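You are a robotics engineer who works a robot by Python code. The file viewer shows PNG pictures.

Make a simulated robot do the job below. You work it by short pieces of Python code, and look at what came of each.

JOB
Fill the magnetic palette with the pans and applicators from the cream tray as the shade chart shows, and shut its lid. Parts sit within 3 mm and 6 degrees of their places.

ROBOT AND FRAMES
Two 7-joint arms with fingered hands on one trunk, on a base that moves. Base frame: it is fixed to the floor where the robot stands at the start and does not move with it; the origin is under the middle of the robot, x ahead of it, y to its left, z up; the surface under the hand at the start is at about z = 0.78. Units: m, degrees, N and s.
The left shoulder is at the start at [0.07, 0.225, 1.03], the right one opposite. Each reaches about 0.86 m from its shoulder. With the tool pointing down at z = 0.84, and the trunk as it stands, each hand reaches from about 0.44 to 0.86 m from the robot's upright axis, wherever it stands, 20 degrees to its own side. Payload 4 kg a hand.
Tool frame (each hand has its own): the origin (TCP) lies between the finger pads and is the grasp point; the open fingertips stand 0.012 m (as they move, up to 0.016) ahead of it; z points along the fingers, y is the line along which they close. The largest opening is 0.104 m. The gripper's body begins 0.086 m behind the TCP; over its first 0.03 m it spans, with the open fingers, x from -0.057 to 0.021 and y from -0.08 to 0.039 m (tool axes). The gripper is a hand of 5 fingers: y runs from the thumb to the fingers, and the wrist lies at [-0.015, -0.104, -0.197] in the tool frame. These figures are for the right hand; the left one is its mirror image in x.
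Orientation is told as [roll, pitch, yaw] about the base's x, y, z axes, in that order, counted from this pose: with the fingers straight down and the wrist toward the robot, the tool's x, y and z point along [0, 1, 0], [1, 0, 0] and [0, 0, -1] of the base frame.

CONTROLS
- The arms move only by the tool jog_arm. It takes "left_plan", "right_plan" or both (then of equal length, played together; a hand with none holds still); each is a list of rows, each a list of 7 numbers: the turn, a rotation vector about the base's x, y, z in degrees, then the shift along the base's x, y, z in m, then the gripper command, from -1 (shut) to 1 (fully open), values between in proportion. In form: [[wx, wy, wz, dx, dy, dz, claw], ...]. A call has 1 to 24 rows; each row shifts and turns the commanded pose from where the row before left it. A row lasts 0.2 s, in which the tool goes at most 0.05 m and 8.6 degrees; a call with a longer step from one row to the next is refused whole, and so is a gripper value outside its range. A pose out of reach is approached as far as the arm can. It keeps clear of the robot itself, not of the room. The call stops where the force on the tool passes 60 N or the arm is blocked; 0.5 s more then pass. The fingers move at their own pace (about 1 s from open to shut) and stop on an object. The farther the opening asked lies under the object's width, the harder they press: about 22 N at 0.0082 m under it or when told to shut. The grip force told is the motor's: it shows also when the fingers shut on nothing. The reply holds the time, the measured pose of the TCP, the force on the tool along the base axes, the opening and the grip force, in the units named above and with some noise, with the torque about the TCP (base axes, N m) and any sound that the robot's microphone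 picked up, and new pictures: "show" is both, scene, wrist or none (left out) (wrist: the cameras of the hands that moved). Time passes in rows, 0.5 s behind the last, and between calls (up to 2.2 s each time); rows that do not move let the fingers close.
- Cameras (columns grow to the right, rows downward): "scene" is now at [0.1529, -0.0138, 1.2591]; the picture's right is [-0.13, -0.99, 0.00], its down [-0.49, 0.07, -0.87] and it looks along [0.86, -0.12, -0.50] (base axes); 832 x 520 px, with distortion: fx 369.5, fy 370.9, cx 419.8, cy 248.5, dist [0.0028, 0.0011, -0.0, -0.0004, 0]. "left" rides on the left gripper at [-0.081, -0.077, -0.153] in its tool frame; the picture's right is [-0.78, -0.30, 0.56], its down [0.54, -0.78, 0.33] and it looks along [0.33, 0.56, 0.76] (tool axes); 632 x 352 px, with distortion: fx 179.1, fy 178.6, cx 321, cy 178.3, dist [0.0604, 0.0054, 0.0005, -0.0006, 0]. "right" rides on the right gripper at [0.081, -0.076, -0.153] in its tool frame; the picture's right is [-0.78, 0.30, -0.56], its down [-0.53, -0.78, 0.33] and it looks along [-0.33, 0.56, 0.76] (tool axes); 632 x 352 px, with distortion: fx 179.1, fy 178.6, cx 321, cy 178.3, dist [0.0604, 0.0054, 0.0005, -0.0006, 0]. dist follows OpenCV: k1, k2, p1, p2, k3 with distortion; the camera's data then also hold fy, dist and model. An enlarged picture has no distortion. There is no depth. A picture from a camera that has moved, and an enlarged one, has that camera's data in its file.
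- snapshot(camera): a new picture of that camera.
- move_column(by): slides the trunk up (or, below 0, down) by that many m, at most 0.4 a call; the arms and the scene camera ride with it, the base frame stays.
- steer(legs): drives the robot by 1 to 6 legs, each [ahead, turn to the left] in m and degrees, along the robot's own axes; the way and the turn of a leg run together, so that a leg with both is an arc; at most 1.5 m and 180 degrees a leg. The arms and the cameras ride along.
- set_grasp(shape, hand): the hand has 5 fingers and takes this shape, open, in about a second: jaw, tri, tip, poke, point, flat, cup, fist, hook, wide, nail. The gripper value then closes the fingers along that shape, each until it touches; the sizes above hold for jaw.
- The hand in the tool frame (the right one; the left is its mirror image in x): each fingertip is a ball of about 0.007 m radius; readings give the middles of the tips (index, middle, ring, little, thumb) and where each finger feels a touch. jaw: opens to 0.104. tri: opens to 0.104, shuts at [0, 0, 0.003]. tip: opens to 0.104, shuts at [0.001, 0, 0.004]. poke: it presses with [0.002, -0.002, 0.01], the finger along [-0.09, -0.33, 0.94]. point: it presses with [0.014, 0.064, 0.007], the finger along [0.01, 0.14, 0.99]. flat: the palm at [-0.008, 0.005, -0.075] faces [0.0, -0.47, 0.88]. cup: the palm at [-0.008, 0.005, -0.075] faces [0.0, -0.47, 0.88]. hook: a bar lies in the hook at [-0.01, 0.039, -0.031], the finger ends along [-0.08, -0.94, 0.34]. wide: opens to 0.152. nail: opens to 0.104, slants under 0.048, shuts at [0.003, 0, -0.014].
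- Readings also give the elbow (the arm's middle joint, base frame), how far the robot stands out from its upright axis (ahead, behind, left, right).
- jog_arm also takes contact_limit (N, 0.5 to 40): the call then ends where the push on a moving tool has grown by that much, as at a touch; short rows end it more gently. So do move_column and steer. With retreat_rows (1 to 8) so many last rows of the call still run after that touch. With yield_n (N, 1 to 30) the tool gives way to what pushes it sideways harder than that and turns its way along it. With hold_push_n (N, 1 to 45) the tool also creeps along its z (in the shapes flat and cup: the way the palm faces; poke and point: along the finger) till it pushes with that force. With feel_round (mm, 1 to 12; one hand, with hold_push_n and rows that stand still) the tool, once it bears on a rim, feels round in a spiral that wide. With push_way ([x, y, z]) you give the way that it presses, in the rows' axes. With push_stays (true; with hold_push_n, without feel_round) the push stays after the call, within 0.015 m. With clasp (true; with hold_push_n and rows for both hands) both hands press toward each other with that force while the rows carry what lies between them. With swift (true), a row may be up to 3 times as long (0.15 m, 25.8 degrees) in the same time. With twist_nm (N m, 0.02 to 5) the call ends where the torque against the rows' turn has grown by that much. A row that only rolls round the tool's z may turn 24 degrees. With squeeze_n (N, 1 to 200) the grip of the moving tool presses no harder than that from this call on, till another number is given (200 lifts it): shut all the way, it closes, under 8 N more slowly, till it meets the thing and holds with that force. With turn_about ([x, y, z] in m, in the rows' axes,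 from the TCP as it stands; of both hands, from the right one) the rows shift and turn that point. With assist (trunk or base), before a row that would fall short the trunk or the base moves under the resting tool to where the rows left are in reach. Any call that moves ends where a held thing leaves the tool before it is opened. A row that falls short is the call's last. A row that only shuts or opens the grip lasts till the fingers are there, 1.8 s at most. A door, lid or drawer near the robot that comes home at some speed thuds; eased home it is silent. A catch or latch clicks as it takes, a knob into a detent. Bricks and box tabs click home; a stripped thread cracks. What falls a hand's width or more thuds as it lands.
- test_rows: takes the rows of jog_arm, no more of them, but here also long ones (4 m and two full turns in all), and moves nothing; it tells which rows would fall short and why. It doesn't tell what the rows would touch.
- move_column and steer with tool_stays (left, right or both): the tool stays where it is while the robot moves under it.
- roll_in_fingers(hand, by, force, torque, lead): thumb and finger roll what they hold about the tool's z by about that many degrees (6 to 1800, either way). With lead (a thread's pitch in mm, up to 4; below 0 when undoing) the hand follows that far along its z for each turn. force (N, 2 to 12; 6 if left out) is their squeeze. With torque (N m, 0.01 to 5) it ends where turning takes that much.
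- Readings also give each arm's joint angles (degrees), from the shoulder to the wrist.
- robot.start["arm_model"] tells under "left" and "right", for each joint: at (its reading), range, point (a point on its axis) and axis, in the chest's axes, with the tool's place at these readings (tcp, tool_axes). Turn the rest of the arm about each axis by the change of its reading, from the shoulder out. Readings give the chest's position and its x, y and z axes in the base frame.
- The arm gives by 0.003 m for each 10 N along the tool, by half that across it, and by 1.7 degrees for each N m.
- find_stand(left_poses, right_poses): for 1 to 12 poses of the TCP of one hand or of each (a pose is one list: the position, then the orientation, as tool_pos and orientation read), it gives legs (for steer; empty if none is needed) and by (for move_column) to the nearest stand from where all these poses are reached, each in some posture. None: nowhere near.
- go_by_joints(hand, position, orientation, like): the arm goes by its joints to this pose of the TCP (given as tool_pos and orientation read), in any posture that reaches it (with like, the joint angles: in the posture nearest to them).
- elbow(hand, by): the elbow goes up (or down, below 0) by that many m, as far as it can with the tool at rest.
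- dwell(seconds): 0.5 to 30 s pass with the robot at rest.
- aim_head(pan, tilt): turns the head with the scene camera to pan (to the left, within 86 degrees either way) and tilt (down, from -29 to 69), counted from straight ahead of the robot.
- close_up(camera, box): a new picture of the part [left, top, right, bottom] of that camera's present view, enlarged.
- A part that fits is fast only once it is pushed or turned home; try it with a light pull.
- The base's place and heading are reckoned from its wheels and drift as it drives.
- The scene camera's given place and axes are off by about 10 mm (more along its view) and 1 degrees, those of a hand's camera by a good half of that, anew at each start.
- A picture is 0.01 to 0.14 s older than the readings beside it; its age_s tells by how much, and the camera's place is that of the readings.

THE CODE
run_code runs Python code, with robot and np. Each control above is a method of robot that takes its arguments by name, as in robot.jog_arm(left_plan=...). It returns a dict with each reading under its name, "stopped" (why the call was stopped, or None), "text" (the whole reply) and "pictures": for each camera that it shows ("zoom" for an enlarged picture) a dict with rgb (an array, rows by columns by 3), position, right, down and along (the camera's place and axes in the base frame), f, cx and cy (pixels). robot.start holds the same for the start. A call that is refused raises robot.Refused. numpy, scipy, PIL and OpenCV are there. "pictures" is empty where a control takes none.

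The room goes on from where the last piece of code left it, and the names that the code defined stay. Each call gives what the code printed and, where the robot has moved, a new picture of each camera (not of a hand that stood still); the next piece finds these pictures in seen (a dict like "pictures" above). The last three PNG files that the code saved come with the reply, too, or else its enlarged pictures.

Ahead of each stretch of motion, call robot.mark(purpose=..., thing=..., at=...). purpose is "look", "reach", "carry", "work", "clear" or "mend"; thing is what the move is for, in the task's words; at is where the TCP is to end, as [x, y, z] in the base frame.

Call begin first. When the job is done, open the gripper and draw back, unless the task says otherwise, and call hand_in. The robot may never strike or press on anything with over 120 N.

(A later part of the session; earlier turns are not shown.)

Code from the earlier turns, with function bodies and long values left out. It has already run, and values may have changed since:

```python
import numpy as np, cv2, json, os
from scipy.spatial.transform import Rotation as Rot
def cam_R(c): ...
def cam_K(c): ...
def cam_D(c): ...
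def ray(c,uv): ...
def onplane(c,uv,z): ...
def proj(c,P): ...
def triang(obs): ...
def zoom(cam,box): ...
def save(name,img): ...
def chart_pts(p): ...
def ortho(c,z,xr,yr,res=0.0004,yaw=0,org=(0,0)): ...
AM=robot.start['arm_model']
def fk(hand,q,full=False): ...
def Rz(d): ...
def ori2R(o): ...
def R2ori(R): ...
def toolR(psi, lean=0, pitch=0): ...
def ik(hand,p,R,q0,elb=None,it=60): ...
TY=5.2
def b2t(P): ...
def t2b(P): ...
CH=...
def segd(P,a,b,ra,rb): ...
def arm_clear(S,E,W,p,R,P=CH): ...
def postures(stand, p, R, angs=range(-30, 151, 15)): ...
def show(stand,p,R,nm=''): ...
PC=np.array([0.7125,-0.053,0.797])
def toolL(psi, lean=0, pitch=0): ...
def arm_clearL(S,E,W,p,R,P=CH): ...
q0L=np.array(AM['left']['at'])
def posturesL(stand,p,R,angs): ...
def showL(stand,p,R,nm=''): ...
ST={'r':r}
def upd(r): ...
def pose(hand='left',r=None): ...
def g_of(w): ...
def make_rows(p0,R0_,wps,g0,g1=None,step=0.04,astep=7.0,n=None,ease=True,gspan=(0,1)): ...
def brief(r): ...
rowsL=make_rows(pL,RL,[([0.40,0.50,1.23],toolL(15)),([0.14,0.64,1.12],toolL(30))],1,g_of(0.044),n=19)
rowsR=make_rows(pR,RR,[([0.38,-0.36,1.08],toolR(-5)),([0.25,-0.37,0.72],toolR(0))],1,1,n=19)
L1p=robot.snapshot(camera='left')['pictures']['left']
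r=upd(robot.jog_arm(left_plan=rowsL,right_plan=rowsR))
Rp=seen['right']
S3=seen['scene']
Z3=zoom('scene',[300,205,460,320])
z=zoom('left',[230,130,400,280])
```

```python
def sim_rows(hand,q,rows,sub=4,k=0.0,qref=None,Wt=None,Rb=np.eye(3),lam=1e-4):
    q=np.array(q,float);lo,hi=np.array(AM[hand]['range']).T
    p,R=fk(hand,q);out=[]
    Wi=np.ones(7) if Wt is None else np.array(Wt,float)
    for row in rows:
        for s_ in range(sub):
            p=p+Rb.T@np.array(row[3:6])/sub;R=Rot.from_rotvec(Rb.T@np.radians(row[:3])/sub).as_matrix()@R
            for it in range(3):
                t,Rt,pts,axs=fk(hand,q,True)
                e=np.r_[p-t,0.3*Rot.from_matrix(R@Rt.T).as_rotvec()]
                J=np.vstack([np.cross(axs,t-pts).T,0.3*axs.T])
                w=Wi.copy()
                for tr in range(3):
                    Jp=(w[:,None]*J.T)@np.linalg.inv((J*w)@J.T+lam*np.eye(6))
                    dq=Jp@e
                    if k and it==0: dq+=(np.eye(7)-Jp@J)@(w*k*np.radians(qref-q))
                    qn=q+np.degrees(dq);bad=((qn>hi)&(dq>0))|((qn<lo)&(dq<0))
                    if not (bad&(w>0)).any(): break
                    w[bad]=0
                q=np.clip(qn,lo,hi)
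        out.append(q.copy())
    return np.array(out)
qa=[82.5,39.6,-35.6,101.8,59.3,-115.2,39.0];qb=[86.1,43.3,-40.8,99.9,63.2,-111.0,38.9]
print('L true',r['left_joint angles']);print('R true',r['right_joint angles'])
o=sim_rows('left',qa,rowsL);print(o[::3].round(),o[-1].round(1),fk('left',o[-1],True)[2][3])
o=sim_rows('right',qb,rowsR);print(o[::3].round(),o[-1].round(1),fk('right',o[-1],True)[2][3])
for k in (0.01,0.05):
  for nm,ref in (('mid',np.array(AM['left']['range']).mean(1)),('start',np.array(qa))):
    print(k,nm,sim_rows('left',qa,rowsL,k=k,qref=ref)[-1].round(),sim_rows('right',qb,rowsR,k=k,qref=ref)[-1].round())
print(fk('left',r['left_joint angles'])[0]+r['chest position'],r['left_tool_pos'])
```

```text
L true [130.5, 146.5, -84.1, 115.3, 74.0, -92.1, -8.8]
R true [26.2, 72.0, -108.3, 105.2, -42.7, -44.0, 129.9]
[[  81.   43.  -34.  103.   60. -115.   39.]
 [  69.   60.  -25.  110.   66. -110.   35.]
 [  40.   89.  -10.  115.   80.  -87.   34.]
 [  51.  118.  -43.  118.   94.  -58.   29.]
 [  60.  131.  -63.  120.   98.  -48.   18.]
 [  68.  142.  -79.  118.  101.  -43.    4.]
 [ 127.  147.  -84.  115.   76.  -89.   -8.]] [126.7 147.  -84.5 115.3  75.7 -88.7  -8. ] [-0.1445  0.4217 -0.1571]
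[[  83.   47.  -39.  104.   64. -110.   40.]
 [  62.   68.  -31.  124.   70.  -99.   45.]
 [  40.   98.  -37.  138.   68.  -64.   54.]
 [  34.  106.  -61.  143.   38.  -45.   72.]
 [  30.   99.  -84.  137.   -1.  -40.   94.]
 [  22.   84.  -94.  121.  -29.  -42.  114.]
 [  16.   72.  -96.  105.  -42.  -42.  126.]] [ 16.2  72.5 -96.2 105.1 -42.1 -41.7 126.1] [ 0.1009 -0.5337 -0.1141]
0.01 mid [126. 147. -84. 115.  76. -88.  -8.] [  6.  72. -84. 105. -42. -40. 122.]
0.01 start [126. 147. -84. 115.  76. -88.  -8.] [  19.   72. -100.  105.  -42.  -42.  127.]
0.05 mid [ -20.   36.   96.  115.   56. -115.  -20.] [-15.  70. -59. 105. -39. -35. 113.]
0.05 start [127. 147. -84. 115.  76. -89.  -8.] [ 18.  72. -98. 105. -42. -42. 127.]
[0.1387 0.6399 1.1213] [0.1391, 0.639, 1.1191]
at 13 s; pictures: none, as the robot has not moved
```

```python
PARTS={ # u,v,psi at pick, lean ; well du,dv, psi at place
'white':(0.558,-0.736,-45,0, .013,.10,-60),'gold':(0.7415,-0.8625,-30,0,.013,.06,-60),'orange':(0.5045,-0.89,-30,0,.013,.02,-70),
'red':(0.734,-0.6875,-10,0,.013,-.02,-80),'pink':(0.6125,-0.9515,-20,0,.013,-.06,-85),'brown':(0.49,-0.957,-30,0,.013,-.10,-90),
'grey':(0.692,-0.9425,-20,0,-.027,.10,-60),'green':(0.5825,-0.8825,-40,0,-.027,.06,-60),'teal':(0.4825,-0.8355,-70,0,-.027,.02,-80),
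'blue':(0.5545,-0.9535,-20,0,-.027,-.02,-95),'purple':(0.6455,-0.8025,-45,0,-.027,-.06,-100),'black':(0.61,-0.693,0,0,-.027,-.10,-100),
'creamR':(0.7295,-0.7835,-104,15,.058,.09,-90),'pinkR':(0.76,-0.9375,16,12,.058,.03,-90),'orangeR':(0.4925,-0.7645,-119,15,.058,-.03,-90),'brownR':(0.67,-0.721,-78,15,.058,-.09,-90),
'blackA':(0.665,-0.8585,-109,0,-.065,.055,0),'purpleA':(0.554,-0.8215,-89,0,-.065,-.055,-180)}
def showL2(stand,p,R,nm='',angs=(-40,-20,0,20,40,60,90)):
    global q0L
    q0L=np.array([-20,35,70,90,60,-60,-20.])
    d,res=posturesL(stand,np.array(p),R,angs=angs)
    print('%8s'%nm,'d=%.3f'%d,' '.join('%5s'%(('%.0f'%(c*1000)) if e<0.004 else '--') for an,q,e,c,E in res), np.round(res[2][1]) if res else '')
for Z in (1.30,1.36):
    print('Z',Z,'tray')
    for k,(u,v,ps,ln,du,dv,pp) in PARTS.items(): showL2([0.035,-0.46,-90,Z],[u,v,0.79],toolL(ps,ln),k)
    print('palette')
    for k,(u,v,ps,ln,du,dv,pp) in PARTS.items(): showL2([0.035,0.18,-90,Z],PC+[du,dv,0],toolL(pp,ln),k)
```

```text
Z 1.3 tray
   white d=0.410   104   103    85    58    32    11   -10 [ -5. -10.  62. 108.  12. -61. -20.]
    gold d=0.573   186   142    93    48    13    -8    25 [ 16.  23.  53.  61.  -3. -51.   5.]
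  orange d=0.460   252   202   133    70    20    -9    40 [  1.   1.  29.  96. -20. -65.  35.]
     red d=0.504   113    85    46     7   -26   -45   -29 [  4.  11.  71.  84.  -6. -58.  10.]
    pink d=0.551   249   195   140    93    61    48    83 [ 18.  12.  33.  69. -23. -61.  41.]
   brown d=0.501   276   208   142    86    51    44    95 [ 10.   4.  22.  85. -24. -66.  42.]
    grey d=0.587   221   181   137    99    71    58    83 [ 24.  21.  39.  55. -20. -54.  34.]
   green d=0.487   223   178   118    61    16   -15    15 [  5.   5.  42.  89.  -5. -59.   9.]
    teal d=0.424   187   164   124    79    39     6    -5 [ -6.  -5.  45. 105.  16. -63. -28.]
    blue d=0.528   264   204   143    92    58    48    90 [ 15.   8.  27.  76. -26. -66.  47.]
  purple d=0.487   159   128    85    39     2   -23   -15 [  4.   6.  59.  88.  10. -60. -17.]
   black d=0.425   130   120    93    59    28     4   -18 [ -4.  -6.  59. 104. -20. -65.  34.]
  creamR d=0.576   114    81    42     4   -27   -48    -3 [  9.  27.  71.  60.  38. -74. -98.]
   pinkR d=0.691  
 orangeR d=0.423   106   102    80    51    24     3   -18 [ -4.  -8.  63. 105.  38. -84. -97.]
  brownR d=0.483    91    69    37     2   -27   -48   -46 [  2.   6.  75.  89.  28. -68. -72.]
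  blackA d=0.599   154   117    78    41    12    -4    25 [ 18.  30.  58.  49.  37. -80. -87.]
 purpleA d=0.477   160   131    88    43     6   -19   -16 [  3.   4.  59.  91.  32. -77. -60.]
palette
   white d=0.526    49    90   136   143   143   143   143 [ -1.  17.  95.  77.  34. -79. -67.]
    gold d=0.525    35    74   111   111   111   111   111 [  0.  17.  89.  77.  32. -76. -62.]
  orange d=0.541    21    56    94   102   102   102   102 [  2.  21.  85.  72.  34. -78. -68.]
     red d=0.560     4    37    71    97    97    97    97 [  4.  25.  79.  66.  35. -79. -74.]
    pink d=0.574   -14    15    47    75    90    90    90 [  8.  28.  74.  60.  36. -78. -75.]
   brown d=0.591   -32    -6    22    48    66    81    91 [ 12.  31.  68.  53.  36. -76. -78.]
    grey d=0.494    54    95   127   127   127   127   127 [ -1.  10.  95.  86.  34. -81. -66.]
   green d=0.493    42    79    91    91    91    91    91 [  0.  10.  89.  87.  32. -78. -61.]
    teal d=0.523    23    59    96    98    98    98    98 [  2.  16.  85.  78.  36. -85. -75.]
    blue d=0.550     2    35    70    98    98    98    98 [  4.  22.  79.  69.  37. -88. -85.]
  purple d=0.565   -18    12    43    71    85    85    85 [  7.  25.  73.  64.  37. -87. -86.]
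   black d=0.575   -38   -11    18    44    63    71    71 [ 11.  27.  68.  60.  37. -83. -83.]
  creamR d=0.567    48    87   130   168   195   206   206 [  -2.   26.   94.   63.   39.  -80. -102.]
   pinkR d=0.574    29    62    99   132   155   163   163 [  2.  29.  86.  60.  37. -77. -95.]
 orangeR d=0.573     1    32    65    94   114   126   126 [  6.  27.  78.  61.  36. -71. -91.]
  brownR d=0.585   -28    -1    29    54    73    87    99 [ 10.  30.  70.  56.  34. -65. -86.]
  blackA d=0.427    21    21    21    21    21    21    21 [ -2.  -5.  72. 104. -12. -63.  20.]
 purpleA d=0.624   -50   -42   -25    -7     9    23    39 [  23.   39.   56.   34.   16. -111. -153.]
Z 1.36 tray
   white d=0.457   104   103    89    68    46    26     4 [ -5. -10.  62.  96.  14. -50. -23.]
    gold d=0.608   177   148   114    83    58    48    70 [ 18.  25.  52.  44.  -4. -38.   6.]
  orange d=0.502   254   213   161   104    58    29    72 [  1.   1.  29.  84. -22. -55.  39.]
     red d=0.543   107    84    53    22    -6   -26   -11 [  4.  11.  71.  72.  -7. -47.  12.]
    pink d=0.587   253   209   165   128   101    90   120 [ 20.  14.  32.  55. -27. -50.  47.]
   brown d=0.540   282   226   169   120    87    77   124 [ 11.   4.  22.  72. -26. -56.  47.]
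    grey d=0.621   217   190   163   139   122   117   133 [ 28.  23.  37.  36. -25. -41.  42.]
   green d=0.527   222   186   141    94    52    22    51 [  6.   5.  42.  77.  -6. -48.  10.]
    teal d=0.470   187   168   136    99    64    34    26 [ -5.  -5.  45.  93.  18. -53. -32.]
    blue d=0.566   271   219   169   126    96    85   123 [ 16.   8.  27.  64. -29. -56.  53.]
  purple d=0.528   156   130    96    59    28     4    13 [  4.   7.  59.  76.  12. -49. -20.]
   black d=0.471   130   121    99    72    45    23     3 [ -4.  -6.  59.  93. -22. -55.  39.]
  creamR d=0.611    99    77    52    27     7     2    26 [  10.   30.   70.   43.   41.  -64. -107.]
   pinkR d=0.720  
 orangeR d=0.469   106   103    85    62    38    18    -2 [  -4.   -7.   63.   93.   39.  -76. -104.]
  brownR d=0.524    87    68    42    13   -11   -31   -31 [  2.   7.  75.  78.  31. -58. -78.]
  blackA d=0.632   136   119   101    85    75    72    84 [ 22.  36.  56.  27.  40. -67. -98.]
 purpleA d=0.518   157   132    99    63    31     7    12 [  3.   5.  59.  79.  33. -67. -66.]
palette
   white d=0.563    72   104   139   143   143   143   143 [ -2.  18.  95.  64.  36. -69. -74.]
    gold d=0.562    54    84   111   111   111   111   111 [  0.  18.  89.  65.  34. -66. -69.]
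  orange d=0.577    38    65    93   102   102   102   102 [  2.  22.  84.  59.  36. -68. -75.]
     red d=0.595    21    44    69    91    97    97    97 [  5.  27.  79.  51.  37. -69. -81.]
    pink d=0.608     3    22    43    63    79    90    90 [  9.  31.  74.  44.  38. -67. -84.]
   brown d=0.625    -6     5    19    35    49    61    73 [ 14.  36.  67.  33.  39. -64. -87.]
    grey d=0.533    74   108   127   127   127   127   127 [ -1.  11.  95.  75.  35. -72. -72.]
   green d=0.532    58    88    91    91    91    91    91 [  0.  10.  89.  75.  34. -68. -67.]
    teal d=0.560    39    67    95    98    98    98    98 [  2.  17.  85.  66.  37. -75. -82.]
    blue d=0.585    18    42    67    89    98    98    98 [  5.  24.  79.  55.  38. -79. -92.]
  purple d=0.599    -4    17    39    59    76    85    85 [  8.  28.  73.  49.  38. -77. -94.]
   black d=0.609   -25    -7    12    31    47    60    71 [ 12.  30.  67.  44.  38. -73. -91.]
  creamR d=0.601    78   105   133   160   181   196   206 [  -2.   29.   94.   48.   41.  -70. -111.]
   pinkR d=0.608    53    75    99   121   140   154   163 [   2.   31.   86.   44.   40.  -67. -104.]
 orangeR d=0.607    19    40    62    82    99   112   124 [   6.   30.   78.   45.   39.  -60. -100.]
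  brownR d=0.619    -8     6    23    41    56    68    80 [ 12.  33.  69.  38.  39. -54. -96.]
  blackA d=0.472    21    21    21    21    21    21    21 [ -2.  -5.  72.  92. -14. -52.  23.]
 purpleA d=0.656
at 13 s; pictures: none, as the robot has not moved
```

```python
def clear_q(q,stand,parts=False):
    Rb=Rz(stand[2]);o=np.array([stand[0],stand[1],stand[3]])
    t,Rt,pts,_=fk('left',q,True);P=o+pts@Rb.T;p=o+Rb@t;R=Rb@Rt
    c=arm_clearL(P[1],P[3],P[5],p,R)
    c.append(segd(CH,p+R@np.array([0,0.035,0]),p+R@np.array([0.02,0.035,-0.07]),0.012,0.04))
    c.append(segd(CH,p+R@np.array([0,-0.035,0]),p+R@np.array([0,-0.035,-0.08]),0.012,0.025))
    S,E,W=P[1],P[3],P[5];n=(W-S)/np.linalg.norm(W-S);dn=np.array([0,0,-1.]);dn-=n*(n@dn);dn/=np.linalg.norm(dn);out=-np.cross(dn,n)
    sw=np.degrees(np.arctan2((E-S)@out,(E-S)@dn))
    return (np.array(c) if parts else min(c)),sw,E
def flow(stand,q,wps):
    Rb=Rz(stand[2]);o=np.array([stand[0],stand[1],stand[3]])
    t,Rt=fk('left',q)
    rows=make_rows(o+Rb@t,Rb@Rt,wps,0)
    Q=sim_rows('left',q,rows,Rb=Rb,sub=2)
    cs=[clear_q(x,stand) for x in Q]
    err=np.linalg.norm(o+Rb@fk('left',Q[-1])[0]-wps[-1][0])
    return Q,min(c[0] for c in cs),cs[-1][1],err,len(rows)
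Z=1.30
sT=[0.035,-0.44,-90,Z]
for sw in (-15,0,15):
    d,res=posturesL(sT,np.array([0.405,-0.84,0.98]),toolL(-65),[sw]);qT=res[0][1]
    print('swivel',sw,qT.round(),d,[round(clear_q(qT,[0.035,v,-90,Z])[0],3) for v in (0.2,0,-0.2,-0.44)])
    for k,(u,v,ps,ln,du,dv,pp) in PARTS.items():
        Q,c,s_,e,n=flow(sT,qT,[([u,v,0.85],toolL(ps,ln)),([u,v,0.79],toolL(ps,ln))])
        w=PC+[du,dv,0];sP=[0.035,0.30,-90,Z]
        Q2,c2,s2,e2,n2=flow(sP,qT,[([0.47,0.03,0.97],toolL(-65)),([0.62,0.03,0.92],toolL((pp-65)/2,ln/2)),(w+[0,0,0.05],toolL(pp,ln)),(w,toolL(pp,ln))])
        print('%8s tray c%4.0f sw%4.0f e%3.0f n%d | pal c%4.0f sw%4.0f e%3.0f n%d'%(k,c*1e3,s_,e*1e3,n,c2*1e3,s2,e2*1e3,n2),Q[-1].round(),Q2[-1].round())
```

```text
swivel -15 [  7. -11.  34. 135.  -6. -98. -15.] 0.28458774866914116 [np.float64(0.058), np.float64(0.058), np.float64(0.103), np.float64(0.197)]
   white tray c  84 sw  -4 e  0 n9 | pal c  34 sw   8 e  0 n14 [ -2. -10.  61. 106.   9. -61. -20.] [ -1.  19.  73.  75.  33. -67. -48.]
    gold tray c 114 sw -12 e  0 n15 | pal c  34 sw   6 e  0 n14 [ 24.  21.  59.  57. -10. -49.  -0.] [  3.  21.  69.  73.  30. -65. -45.]
  orange tray c 195 sw -23 e  0 n8 | pal c  35 sw   6 e  0 n14 [ 13. -11.  45.  92. -28. -58.  18.] [  6.  26.  64.  65.  34. -66. -53.]
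     red tray c  60 sw -11 e  0 n16 | pal c  34 sw   7 e  0 n15 [ 11.   9.  76.  82. -11. -57.   4.] [ 11.  31.  58.  54.  38. -66. -62.]
    pink tray c 182 sw -21 e  0 n11 | pal c  34 sw   6 e  0 n16 [ 28.   6.  48.  64. -36. -55.  32.] [ 18.  35.  53.  43.  39. -64. -66.]
   brown tray c 198 sw -25 e  0 n8 | pal c  35 sw   2 e  0 n18 [ 21.  -8.  40.  80. -35. -58.  27.] [ 30.  41.  46.  24.  39. -59. -75.]
    grey tray c 163 sw -18 e  0 n13 | pal c  35 sw   8 e  0 n13 [ 33.  17.  50.  49. -32. -49.  28.] [ -3.  13.  72.  85.  32. -69. -46.]
   green tray c 155 sw -15 e  0 n9 | pal c  35 sw   5 e  0 n13 [ 14.  -0.  51.  85. -11. -57.  -1.] [  1.  14.  68.  82.  28. -67. -42.]
    teal tray c 127 sw  -5 e  0 n7 | pal c  36 sw   9 e  0 n13 [ -1.  -6.  46. 102.  14. -64. -29.] [  3.  22.  62.  71.  38. -71. -59.]
    blue tray c 193 sw -23 e  0 n9 | pal c  35 sw  11 e  0 n14 [ 26.  -2.  45.  72. -39. -58.  35.] [  8.  30.  55.  58.  44. -74. -71.]
  purple tray c  92 sw  -7 e  0 n11 | pal c  33 sw  10 e  0 n16 [  9.   5.  62.  86.   6. -60. -20.] [ 15.  34.  49.  47.  45. -72. -76.]
   black tray c 113 sw -18 e  0 n12 | pal c  33 sw   7 e  0 n17 [  9. -11.  69. 103. -26. -61.  23.] [ 24.  36.  45.  37.  43. -67. -77.]
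  creamR tray c   8 sw  11 e  0 n14 | pal c  33 sw  18 e  0 n15 [  5.  30.  60.  57.  46. -68. -92.] [ -4.  30.  67.  61.  48. -65. -84.]
   pinkR tray c 170 sw -13 e 45 n16 | pal c  34 sw  14 e  0 n15 [ 52.  33.  37.   9. -55. -61.  79.] [  5.  34.  61.  52.  45. -63. -80.]
 orangeR tray c  45 sw  19 e  0 n11 | pal c  33 sw  11 e  0 n16 [-15.   3.  47. 103.  46. -72. -82.] [ 12.  35.  53.  47.  41. -56. -78.]
  brownR tray c   8 sw  11 e  0 n13 | pal c  33 sw   6 e  0 n18 [ -5.  10.  64.  88.  32. -62. -61.] [ 25.  39.  46.  32.  38. -49. -79.]
  blackA tray c  55 sw   5 e  0 n11 | pal c -17 sw -21 e  0 n16 [ 19.  33.  51.  45.  42. -76. -85.] [ 15.  -4.  68.  93. -30. -61.  24.]
 purpleA tray c  70 sw   4 e  0 n8 | pal c  25 sw  29 e 24 n23 [  2.   7.  53.  89.  33. -73. -55.] [  43.   46.    7.    9.   50.  -94. -145.]
swivel 0 [  1.   0.  27. 135.   1. -98.  -1.] 0.28458774866914116 [np.float64(0.058), np.float64(0.058), np.float64(0.103), np.float64(0.13)]
   white tray c  66 sw  10 e  0 n9 | pal c  34 sw  22 e  0 n14 [-11.  -4.  52. 106.  11. -59.  -7.] [-10.  22.  65.  75.  41. -62. -40.]
    gold tray c  70 sw   1 e  0 n15 | pal c  34 sw  20 e  0 n14 [ 19.  24.  50.  57.  -4. -50.   8.] [ -5.  24.  60.  73.  38. -60. -37.]
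  orange tray c 129 sw  -9 e  0 n8 | pal c  35 sw  21 e  0 n14 [  7.  -4.  34.  92. -24. -63.  29.] [ -1.  29.  55.  65.  43. -61. -46.]
     red tray c  30 sw   2 e  0 n16 | pal c  34 sw  21 e  0 n15 [  3.  12.  67.  82.  -7. -59.  15.] [  5.  35.  49.  54.  48. -62. -56.]
    pink tray c 120 sw  -7 e  0 n11 | pal c  34 sw  19 e  0 n16 [ 24.  11.  37.  64. -28. -59.  39.] [ 14.  39.  43.  43.  49. -60. -62.]
   brown tray c 132 sw -11 e  0 n8 | pal c  35 sw  15 e  0 n18 [ 16.  -1.  29.  80. -29. -63.  36.] [ 28.  43.  36.  24.  50. -57. -73.]
    grey tray c 107 sw  -5 e  0 n13 | pal c  35 sw  22 e  0 n13 [ 29.  21.  40.  49. -24. -51.  35.] [-12.  16.  64.  85.  39. -63. -37.]
   green tray c 102 sw  -1 e  0 n9 | pal c  35 sw  20 e  0 n13 [  8.   6.  41.  85.  -7. -59.  10.] [ -8.  18.  60.  82.  35. -62. -33.]
    teal tray c  94 sw   9 e  0 n7 | pal c  36 sw  23 e  0 n13 [ -8.   2.  36. 102.  16. -61. -17.] [ -4.  27.  54.  71.  47. -65. -52.]
    blue tray c 128 sw -10 e  0 n9 | pal c  35 sw  25 e  0 n14 [ 21.   4.  33.  72. -32. -63.  43.] [  2.  34.  46.  58.  55. -68. -67.]
  purple tray c  60 sw   7 e  0 n11 | pal c  33 sw  23 e  0 n16 [  1.  10.  52.  86.  10. -59.  -9.] [ 11.  38.  40.  47.  55. -68. -72.]
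   black tray c  94 sw  -5 e  0 n12 | pal c  33 sw  20 e  0 n17 [ -0.  -7.  59. 103. -23. -65.  34.] [ 21.  39.  35.  37.  53. -64. -74.]
  creamR tray c -19 sw  24 e  0 n14 | pal c  33 sw  31 e  0 n15 [ -1.  33.  52.  57.  55. -63. -88.] [-11.  33.  59.  61.  58. -59. -79.]
   pinkR tray c 111 sw  -3 e 45 n16 | pal c  34 sw  27 e  0 n15 [ 51.  34.  26.   9. -45. -61.  79.] [ -1.  38.  52.  52.  55. -58. -76.]
 orangeR tray c  22 sw  36 e  0 n11 | pal c  33 sw  25 e  0 n16 [-24.  12.  37. 103.  52. -62. -73.] [  7.  39.  44.  47.  50. -52. -73.]
  brownR tray c -15 sw  26 e  0 n13 | pal c  33 sw  19 e  0 n18 [-13.  15.  55.  88.  36. -56. -52.] [ 22.  42.  36.  32.  48. -47. -76.]
  blackA tray c  22 sw  18 e  0 n11 | pal c -17 sw  -7 e  0 n16 [ 15.  36.  42.  45.  52. -73. -81.] [  7.   1.  58.  93. -26. -66.  35.]
 purpleA tray c  37 sw  19 e  0 n8 | pal c  27 sw  41 e 27 n23 [ -6.  14.  44.  89.  40. -67. -46.] [  34.   47.    2.   21.   63.  -96. -139.]
swivel 15 [ -5.  13.  20. 135.   8. -97.  13.] 0.28458774866914116 [np.float64(0.058), np.float64(0.058), np.float64(0.071), np.float64(0.071)]
   white tray c  46 sw  24 e  0 n9 | pal c  34 sw  37 e  0 n14 [-19.   4.  43. 106.  11. -57.   7.] [-18.  27.  56.  75.  49. -55. -33.]
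    gold tray c  26 sw  14 e  0 n15 | pal c  34 sw  35 e  0 n14 [ 14.  29.  40.  57.   2. -50.  17.] [-13.  29.  52.  73.  45. -54. -29.]
  orange tray c  71 sw   6 e  0 n8 | pal c  35 sw  36 e  0 n14 [  2.   5.  23.  92. -19. -67.  40.] [ -8.  34.  46.  65.  52. -55. -39.]
     red tray c   2 sw  16 e  0 n16 | pal c  34 sw  35 e  0 n15 [ -5.  16.  58.  82.  -3. -59.  25.] [ -0.  39.  39.  54.  58. -56. -51.]
    pink tray c  64 sw   6 e  0 n11 | pal c  34 sw  33 e  0 n16 [ 20.  17.  26.  64. -21. -62.  47.] [ 10.  43.  32.  43.  60. -56. -59.]
   brown tray c  72 sw   4 e  0 n8 | pal c  35 sw  27 e  0 n18 [ 12.   7.  18.  80. -23. -67.  46.] [ 26.  45.  25.  24.  61. -55. -71.]
    grey tray c  54 sw   8 e  0 n13 | pal c  35 sw  38 e  0 n13 [ 26.  25.  29.  49. -16. -53.  41.] [-21.  21.  55.  85.  45. -56. -28.]
   green tray c  53 sw  13 e  0 n9 | pal c  35 sw  35 e  0 n13 [  2.  14.  31.  85.  -3. -60.  22.] [-16.  23.  51.  82.  41. -55. -24.]
    teal tray c  61 sw  24 e  0 n7 | pal c  36 sw  39 e  0 n13 [-14.  12.  27. 102.  19. -57.  -3.] [-12.  32.  45.  71.  57. -58. -46.]
    blue tray c  69 sw   4 e  0 n9 | pal c  35 sw  39 e  0 n14 [ 17.  11.  22.  72. -24. -67.  51.] [ -3.  39.  37.  58.  66. -62. -63.]
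  purple tray c  28 sw  21 e  0 n11 | pal c  33 sw  37 e  0 n16 [ -6.  17.  43.  86.  14. -56.   3.] [  7.  42.  30.  47.  67. -63. -69.]
   black tray c  70 sw   9 e  0 n12 | pal c  33 sw  33 e  0 n17 [ -9.  -0.  49. 103. -19. -69.  45.] [ 18.  43.  24.  37.  65. -60. -71.]
  creamR tray c -40 sw  37 e  0 n14 | pal c  33 sw  46 e  0 n15 [ -6.  37.  44.  57.  65. -58. -84.] [-18.  37.  50.  61.  68. -52. -75.]
   pinkR tray c  56 sw   9 e 45 n16 | pal c  34 sw  42 e  0 n15 [ 51.  34.  15.   9. -34. -62.  80.] [ -7.  42.  43.  52.  65. -53. -72.]
 orangeR tray c   2 sw  53 e  0 n11 | pal c  33 sw  39 e  0 n16 [-31.  23.  28. 103.  57. -51. -63.] [  3.  43.  34.  47.  61. -47. -69.]
  brownR tray c -34 sw  41 e  0 n13 | pal c  33 sw  32 e  0 n18 [-22.  21.  47.  88.  40. -50. -41.] [ 19.  45.  25.  32.  58. -44. -72.]
  blackA tray c  -8 sw  30 e  0 n11 | pal c -17 sw   7 e  0 n16 [ 11.  40.  32.  45.  63. -68. -79.] [ -1.   7.  48.  93. -20. -70.  45.]
 purpleA tray c   9 sw  34 e  0 n8 | pal c  25 sw  47 e 24 n23 [-13.  22.  34.  89.  47. -59. -37.] [  43.   47.  -11.    9.   68.  -93. -145.]
at 13 s; pictures: none, as the robot has not moved
```

```python
d,res=posturesL([0,0,0,1.30],np.array([0.49,0.38,1.10]),toolL(25),[-15,0]);print(d,[(x[1].round(),round(x[2],4),x[4]) for x in res])
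qlike=res[0][1]
# preview of a straight joint path
qn=np.array(ST['r']['left_joint angles'])
for a in np.linspace(0,1,7):
    t,Rt,pts,_=fk('left',qn+(qlike-qn)*a,True);print((t+[0,0,1.3]).round(2),(pts[3]+[0,0,1.3]).round(2))
robot.mark(purpose='reach',thing='white round pan in the cream tray',at=[0.49,0.38,1.10])
try:
    r=upd(robot.go_by_joints(hand='left',position=[0.49,0.38,1.10],orientation=[0,0,25],like=qlike.round(1).tolist()));brief(r);print(r['stands out'])
except robot.Refused as e: print('refused',e)
```

```text
0.34306250445689124 [(array([  34.,   -1.,   26.,  123.,  -15., -115.,  -13.]), np.float64(0.0), array([0.2702, 0.228 , 1.0371])), (array([  29.,   11.,   18.,  123.,   -2., -115.,    2.]), np.float64(0.012), array([0.2448, 0.2932, 1.028 ]))]
[0.14 0.64 1.12] [-0.13  0.42  1.13]
[0.2  0.69 1.31] [-0.08  0.51  1.24]
[0.33 0.63 1.43] [0.04 0.55 1.31]
[0.45 0.53 1.47] [0.18 0.54 1.3 ]
[0.51 0.45 1.42] [0.28 0.47 1.23]
[0.54 0.42 1.3 ] [0.31 0.36 1.12]
[0.49 0.38 1.1 ] [0.27 0.23 1.04]
stop: None t 17.4 L [0.489, 0.3807, 1.1006] [-0.1, 0.0, 25.0] F [-0.1, -0.5, 0.4] w 0.044 gf 0.0 elb [0.1691, 0.4899, 1.1294] q [24.2, 54.0, -6.8, 122.6, 37.6, -101.9, 48.4] base [0.0023, 0.0022, 0.0] chest z 1.3012
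[0.543, 0.27, 0.572, 0.603]
at 17 s; pictures: scene, left
```

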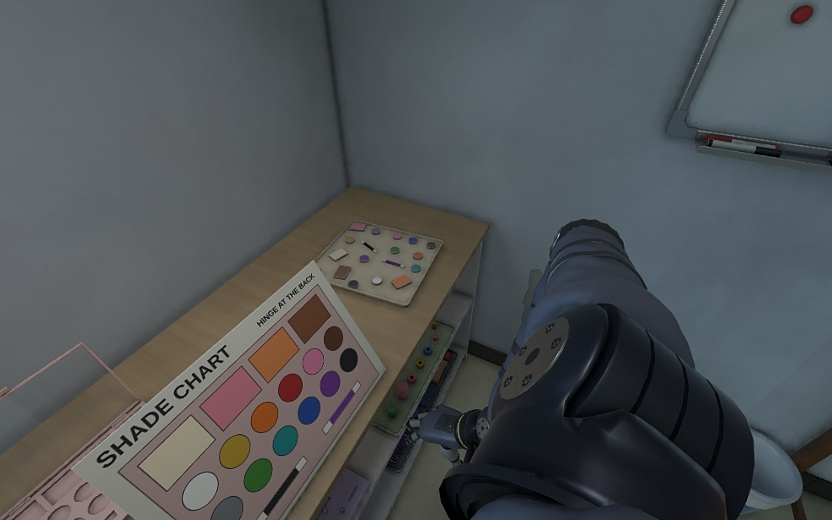

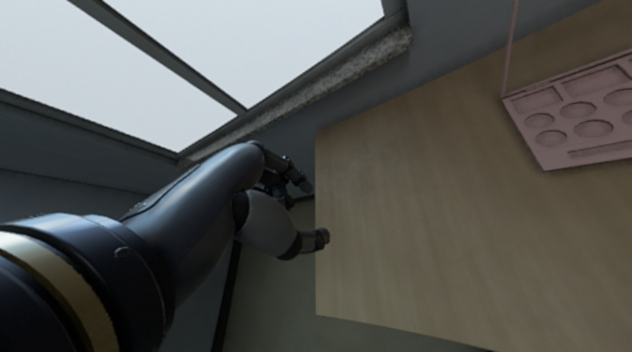

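```python
r=upd(robot.elbow(hand='left',by=-0.11));brief(r);print(r['stands out']);print(r['text'][:300])
q=r['left_joint angles']
for h in (-30,-50,-70,-86):
    print(h,clear_q(q,[0.002,0,h,1.30],True))
for v in (-0.1,-0.2,-0.3,-0.4):
    print(v,clear_q(q,[0.03,v,-88,1.30],True))
```

```text
stop: None t 18.6 L [0.4912, 0.3786, 1.1003] [-0.1, 0.0, 24.9] F [-0.4, -0.7, -0.7] w 0.044 gf 0.0 elb [0.2157, 0.372, 1.0458] q [25.4, 26.1, 10.1, 122.5, 14.0, -115.1, 20.3] base [0.0023, 0.0022, 0.0] chest z 1.2995
[0.543, 0.27, 0.446, 0.604]
time: 18.6
left_tool_pos: [0.4912, 0.3786, 1.1003]
left_orientation: [-0.1, 0.0, 24.9]
left_wrist_force: [-0.4, -0.7, -0.7]
left_torque: [0.0, 0.0, -0.02]
left_width: 0.044
left_finger_force: 0.0
left_shape: tip
left_fingertips: [[0.0, 0.0299, 0.0038], [0.0088, -0.0041, -0.0467], [0.0253, -0.0074, -
-30 (array([0.2447, 0.2197, 0.181 , 0.1981, 0.1768, 0.1542]), np.float64(18.411376847181344), array([0.3741, 0.2163, 1.0422]))
-50 (array([0.1009, 0.0875, 0.1028, 0.1912, 0.094 , 0.0454]), np.float64(18.41137684718134), array([0.4256, 0.076 , 1.0422]))
-70 (array([0.0257, 0.0307, 0.095 , 0.2284, 0.0368, 0.0533]), np.float64(18.41137684718135), array([ 0.426 , -0.0735,  1.0422]))
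-86 (array([0.0577, 0.0627, 0.1416, 0.2822, 0.1114, 0.141 ]), np.float64(18.411376847181355), array([ 0.3894, -0.1875,  1.0422]))
-0.1 (array([0.0394, 0.0444, 0.1413, 0.274 , 0.1467, 0.1375]), np.float64(18.411376847181355), array([ 0.4106, -0.3009,  1.0422]))
-0.2 (array([0.0394, 0.0444, 0.1904, 0.2846, 0.225 , 0.1928]), np.float64(18.41137684718135), array([ 0.4106, -0.4009,  1.0422]))
-0.3 (array([0.0394, 0.0444, 0.265 , 0.3249, 0.3111, 0.2735]), np.float64(18.411376847181344), array([ 0.4106, -0.5009,  1.0422]))
-0.4 (array([0.0789, 0.0839, 0.3457, 0.3867, 0.401 , 0.3637]), np.float64(18.41137684718135), array([ 0.4106, -0.6009,  1.0422]))
at 19 s; pictures: scene
```

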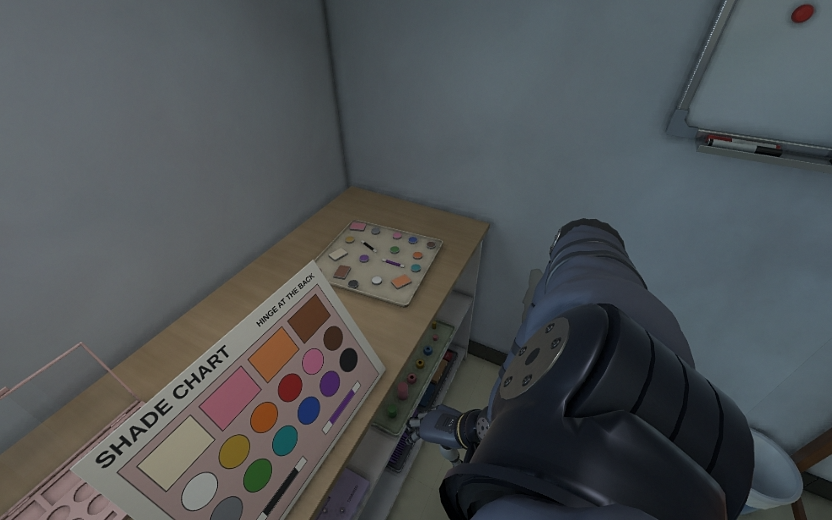

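```python
robot.mark(purpose='reach',thing='white round pan in the cream tray',at=[0.45,-0.43,1.10])
r=upd(robot.steer(legs=[[0,-81.0]]));brief(r)
r=upd(robot.aim_head(pan=35,tilt=48));brief(r)
S4=r['pictures']['scene']
```

```text
stop: None t 22.6 L [0.4554, -0.4242, 1.0999] [0.0, 0.0, -55.9] F [-0.1, -0.3, 0.6] w 0.044 gf 0.0 elb [0.4029, -0.1515, 1.0411] q [25.3, 26.3, 9.9, 122.5, 14.0, -115.0, 20.5] base [-0.0014, -0.0014, -80.8] chest z 1.2996
stop: None t 24.7 L [0.4554, -0.4239, 1.1] [0.0, 0.0, -55.9] F [-0.4, -0.6, -1.0] w 0.044 gf 0.0 elb [0.4029, -0.1515, 1.0411] q [25.3, 26.3, 9.9, 122.5, 14.0, -115.0, 20.5] base [-0.0014, -0.0014, -80.8] chest z 1.2996
at 25 s; pictures: scene, right, left
```

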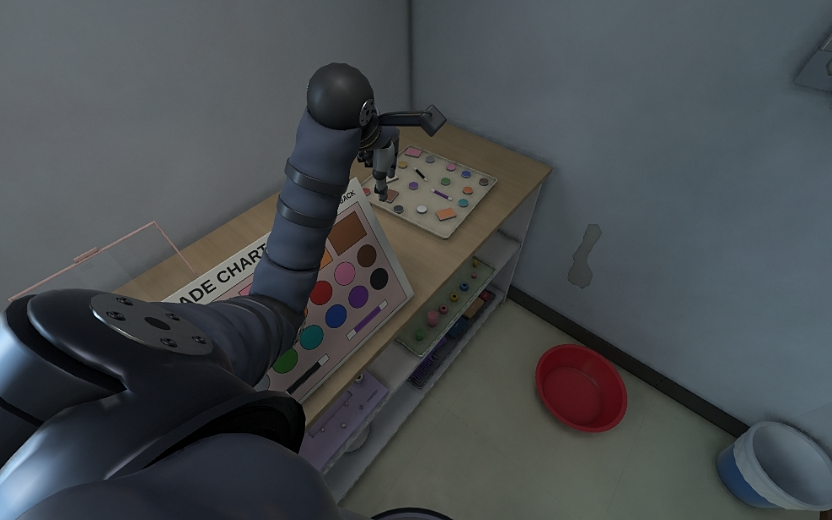

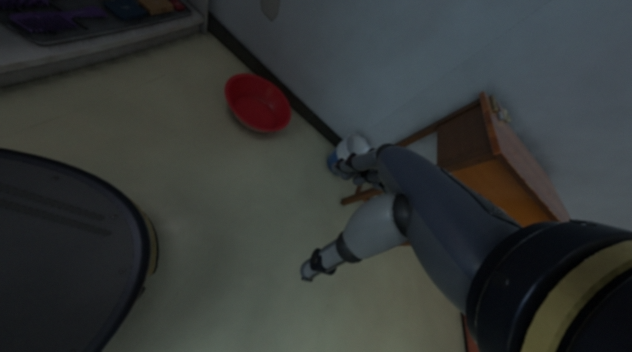

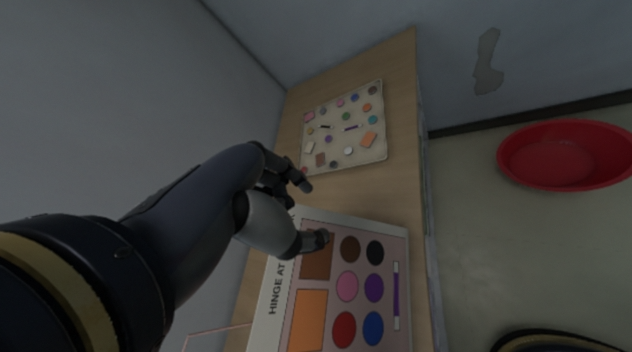

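```python
def redrim(c,box):
    im=c['rgb'].astype(int);m=((im[...,0]>im[...,1]*1.8)&(im[...,0]>25)).astype(np.uint8)
    mm=np.zeros_like(m);mm[box[1]:box[3],box[0]:box[2]]=m[box[1]:box[3],box[0]:box[2]]
    cs,_=cv2.findContours(mm,cv2.RETR_EXTERNAL,cv2.CHAIN_APPROX_NONE);return max(cs,key=len)[:,0,:]
def fitcirc(P):
    A=np.c_[2*P[:,0],2*P[:,1],np.ones(len(P))];s_=np.linalg.lstsq(A,(P[:,:2]**2).sum(1),rcond=None)[0];return s_[:2],np.sqrt(s_[2]+s_[0]**2+s_[1]**2)
c1=redrim(seen['scene'],[520,330,640,445]);c2=redrim(seen['right'],[215,65,300,140])
for z in (0.06,0.09,0.12,0.15):
    print(z,fitcirc(b2t(onplane(seen['scene'],c1,z))),fitcirc(b2t(onplane(seen['right'],c2,z))))
print('table edge',b2t(onplane(seen['scene'],[[552,169],[305,420]],0.78)), 'shelf foot',b2t(onplane(seen['scene'],[[506,297],[335,505]],0.0)))
```

```text
0.06 (array([-0.0652, -0.9673]), np.float64(0.1724831278248397)) (array([-0.0767, -0.9736]), np.float64(0.1784641997363681))
0.09 (array([-0.0626, -0.9496]), np.float64(0.16888548210785304)) (array([-0.0841, -0.9447]), np.float64(0.1718763739801303))
0.12 (array([-0.06  , -0.9319]), np.float64(0.165287836390862)) (array([-0.0915, -0.9159]), np.float64(0.16528854822389918))
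0.15 (array([-0.0573, -0.9142]), np.float64(0.16169019067387383)) (array([-0.0988, -0.8871]), np.float64(0.1587007224676654))
table edge [[ 0.3518 -1.1621  0.78  ]
 [ 0.3649 -0.1596  0.78  ]] shelf foot [[ 0.383  -1.188   0.    ]
 [ 0.4042 -0.0924  0.    ]]
at 25 s; pictures: none, as the robot has not moved
```

```python
robot.mark(purpose='reach',thing='white round pan in the cream tray',at=[0.49,-0.89,1.10])
r=upd(robot.steer(legs=[[0.30,0],[0.14,-4.0]]));brief(r)
print(b2t([*r['robot x, y, heading'][:2],0]))
S5=r['pictures']['scene']
L5=robot.snapshot(camera='left')['pictures']['left']
for c,nm in ((S5,'scene'),(L5,'left')):
    uv=proj(c,t2b([[0.43,-0.67,0.785],[0.79,-0.66,0.785],[0.80,-0.98,0.785],[0.45,-1.0,0.785]]));print(uv)
    b=[max(0,uv[:,0].min()-8),max(0,uv[:,1].min()-8),uv[:,0].max()+8,min(c['rgb'].shape[0],uv[:,1].max()+8)]
    zz=zoom(nm,b);globals()['Z5'+nm]=zz
    save(nm+'_o.png',cv2.convertScaleAbs(ortho(zz,0.79,(0.40,0.86),(-1.02,-0.62),res=0.0005,yaw=TY),alpha=1.5))
```

```text
stop: None t 28.3 L [0.4877, -0.8965, 1.1008] [-0.1, -0.2, -59.9] F [0.3, 0.8, 0.2] w 0.044 gf 0.0 elb [0.4564, -0.6171, 1.0416] q [25.3, 26.3, 9.9, 122.5, 14.0, -115.0, 20.5] base [0.0646, -0.4418, -85.0] chest z 1.3
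[ 0.0243 -0.4458  0.    ]
[[300.5795 385.4338]
 [188.2992 300.4855]
 [291.3438 219.8984]
 [395.3298 271.5652]]
[[401.1854 405.1687]
 [263.6726 341.4306]
 [279.5056 223.1652]
 [375.0138 212.0304]]
at 28 s; pictures: scene, right, left, scene_o.png, left_o.png
```

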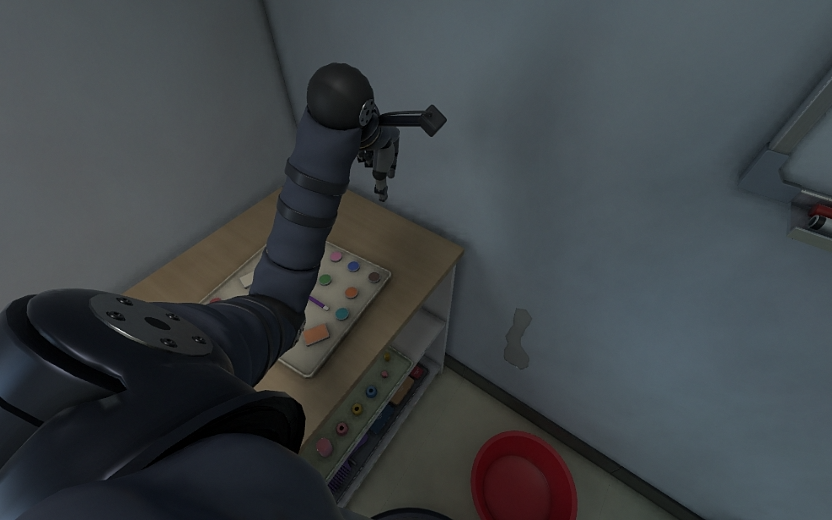

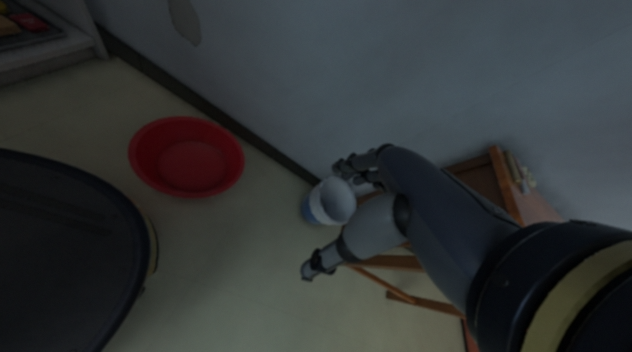

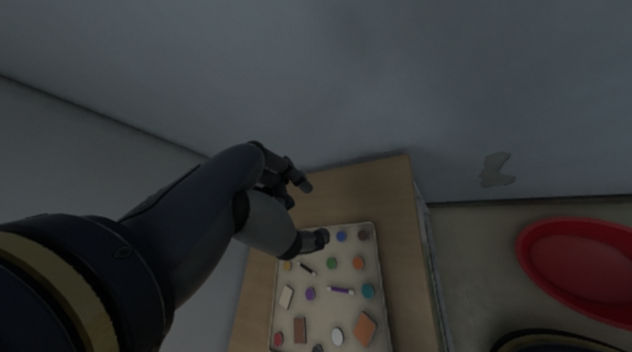

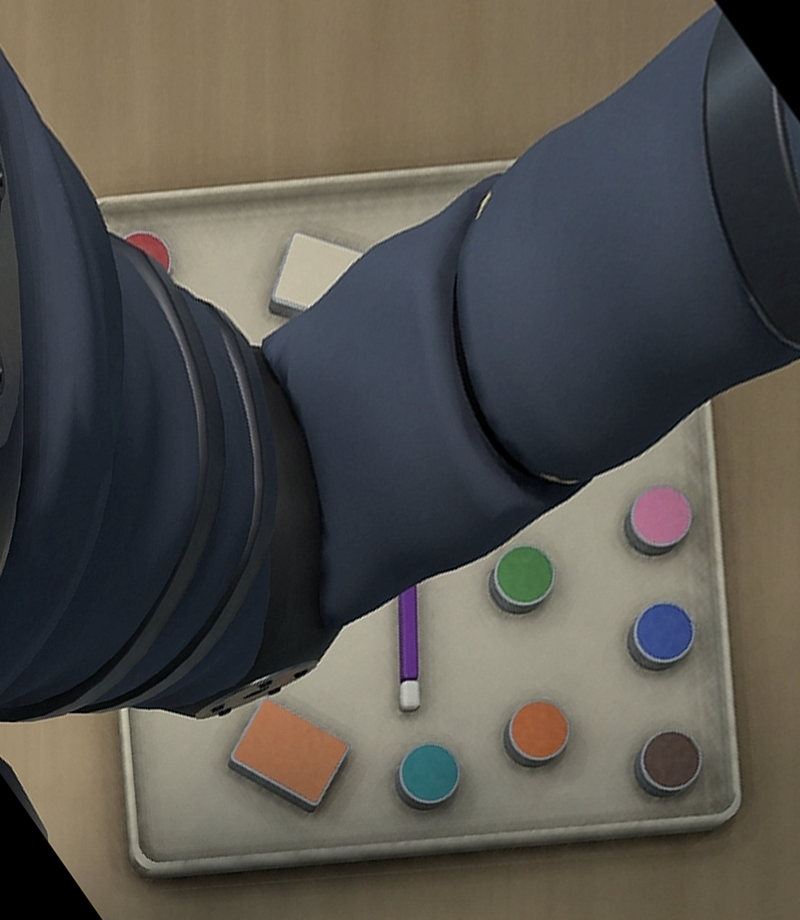

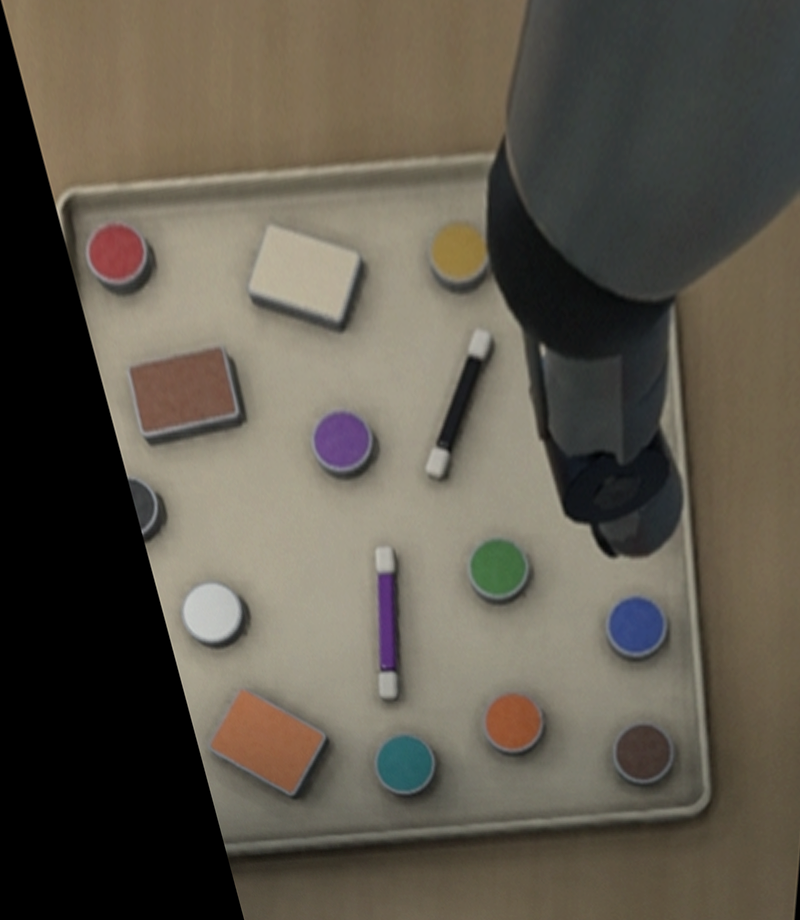

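```python
def stand_now(r=None):
    r=r or ST['r'];x,y,h=r['robot x, y, heading'];p=b2t(wcorr([x,y,0]))
    return [p[0],p[1],h-TY+WC[2],r['chest position'][2]]
WC=np.zeros(3) # correction odometry frame -> true start frame (dx,dy,dyaw)
def wcorr(P): return np.array(P,float)@Rz(WC[2]).T+[WC[0],WC[1],0]
def wuncorr(P): return (np.array(P,float)-[WC[0],WC[1],0])@Rz(WC[2])
def T2B(p,R=None):
    pb=wuncorr(t2b(p))
    return pb if R is None else (pb,Rz(TY-WC[2])@R)
def B2T(p,R=None):
    pt=b2t(wcorr(p))
    return pt if R is None else (pt,Rz(WC[2]-TY)@R)
def check_rows(rows,verbose=True):
    r=ST['r'];st=stand_now();Q=sim_rows('left',r['left_joint angles'],rows,Rb=Rz(r['robot x, y, heading'][2]),sub=2)
    cs=[clear_q(x,st,True) for x in Q];m=np.array([c[0] for c in cs]).min(0)
    if verbose: print('rows',len(rows),'clear',(m*1000).round(),'swivel end %.0f'%cs[-1][1],'q end',Q[-1].round())
    return m.min()
def zoom_at(cam,c,P,half=None,mag=6):
    H,W=c['rgb'].shape[:2];uv=proj(c,P).mean(0);hw,hh=W/mag/2,H/mag/2
    x=np.clip(uv[0],hw,W-hw);y=np.clip(uv[1],hh,H-hh)
    return robot.close_up(camera=cam,box=[int(round(x-hw)),int(round(y-hh)),int(round(x+hw)),int(round(y+hh))])['pictures']['zoom']
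ROUND=['white','gold','orange','red','pink','brown','grey','green','teal','blue','purple','black']
VIEWS=[]
def grab(names,mag=4,off=(-0.005,0.008)):
    c=robot.snapshot(camera='left')['pictures']['left'];zs={}
    for k in names:
        P=T2B([PARTS[k][0]+off[0],PARTS[k][1]+off[1],0.79]);uv=proj(c,P)[0]
        if 8<uv[0]<624 and 8<uv[1]<344: zs[k]=zoom_at('left',c,P,mag=mag)
    VIEWS.append(dict(c=c,z=zs,r=ST['r']));return VIEWS[-1]
v=grab(ROUND,mag=6);print(list(v['z']),[z['f'] for z in v['z'].values()][:2])
p0,R0_=pose()
rows=make_rows(p0,R0_,[T2B([0.553,-0.735,0.91],toolL(-40))],g_of(0.044))
check_rows(rows)
robot.mark(purpose='reach',thing='white round pan in the cream tray',at=T2B([0.553,-0.73,0.792]).tolist())
r=upd(robot.jog_arm(left_plan=rows));brief(r)
v=grab(ROUND,mag=4);print(list(v['z']))
save('a.png',cv2.convertScaleAbs(v['z']['white']['rgb'],alpha=1.5))
z=zoom_at('left',v['c'],pose()[0],mag=4);v['tips']=z;save('b.png',cv2.convertScaleAbs(z['rgb'],alpha=2))
print(proj(z,pose()[0]+np.array(r['left_fingertips'])@pose()[1].T),z['f'])
```

```text
['white', 'gold', 'orange', 'red', 'pink', 'brown', 'grey', 'green', 'teal', 'blue', 'purple'] [1112.4, 1094.7]
rows 9 clear [ 44.  49. 131. 166. 216. 191.] swivel end 29 q end [-22.  11.  45. 125.  13. -79.  18.]
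stop: None t 30.5 L [0.6164, -0.6821, 0.9102] [0.1, 0.2, -34.9] F [-0.2, -0.8, -0.7] w 0.044 gf 0.1 elb [0.3706, -0.3725, 0.9998] q [-22.9, 12.5, 44.5, 124.6, 13.9, -78.9, 19.9] base [0.0646, -0.4417, -85.0] chest z 1.2998
['white', 'gold', 'orange', 'red', 'pink', 'brown', 'grey', 'green', 'teal', 'blue', 'purple', 'black']
[[293.6598  85.7072]
 [165.0855 172.2369]
 [ 78.2246 216.5053]
 [ 20.2808 236.2066]
 [360.7687 290.3311]] 720.6
at 30 s; pictures: scene, left, a.png, b.png
```

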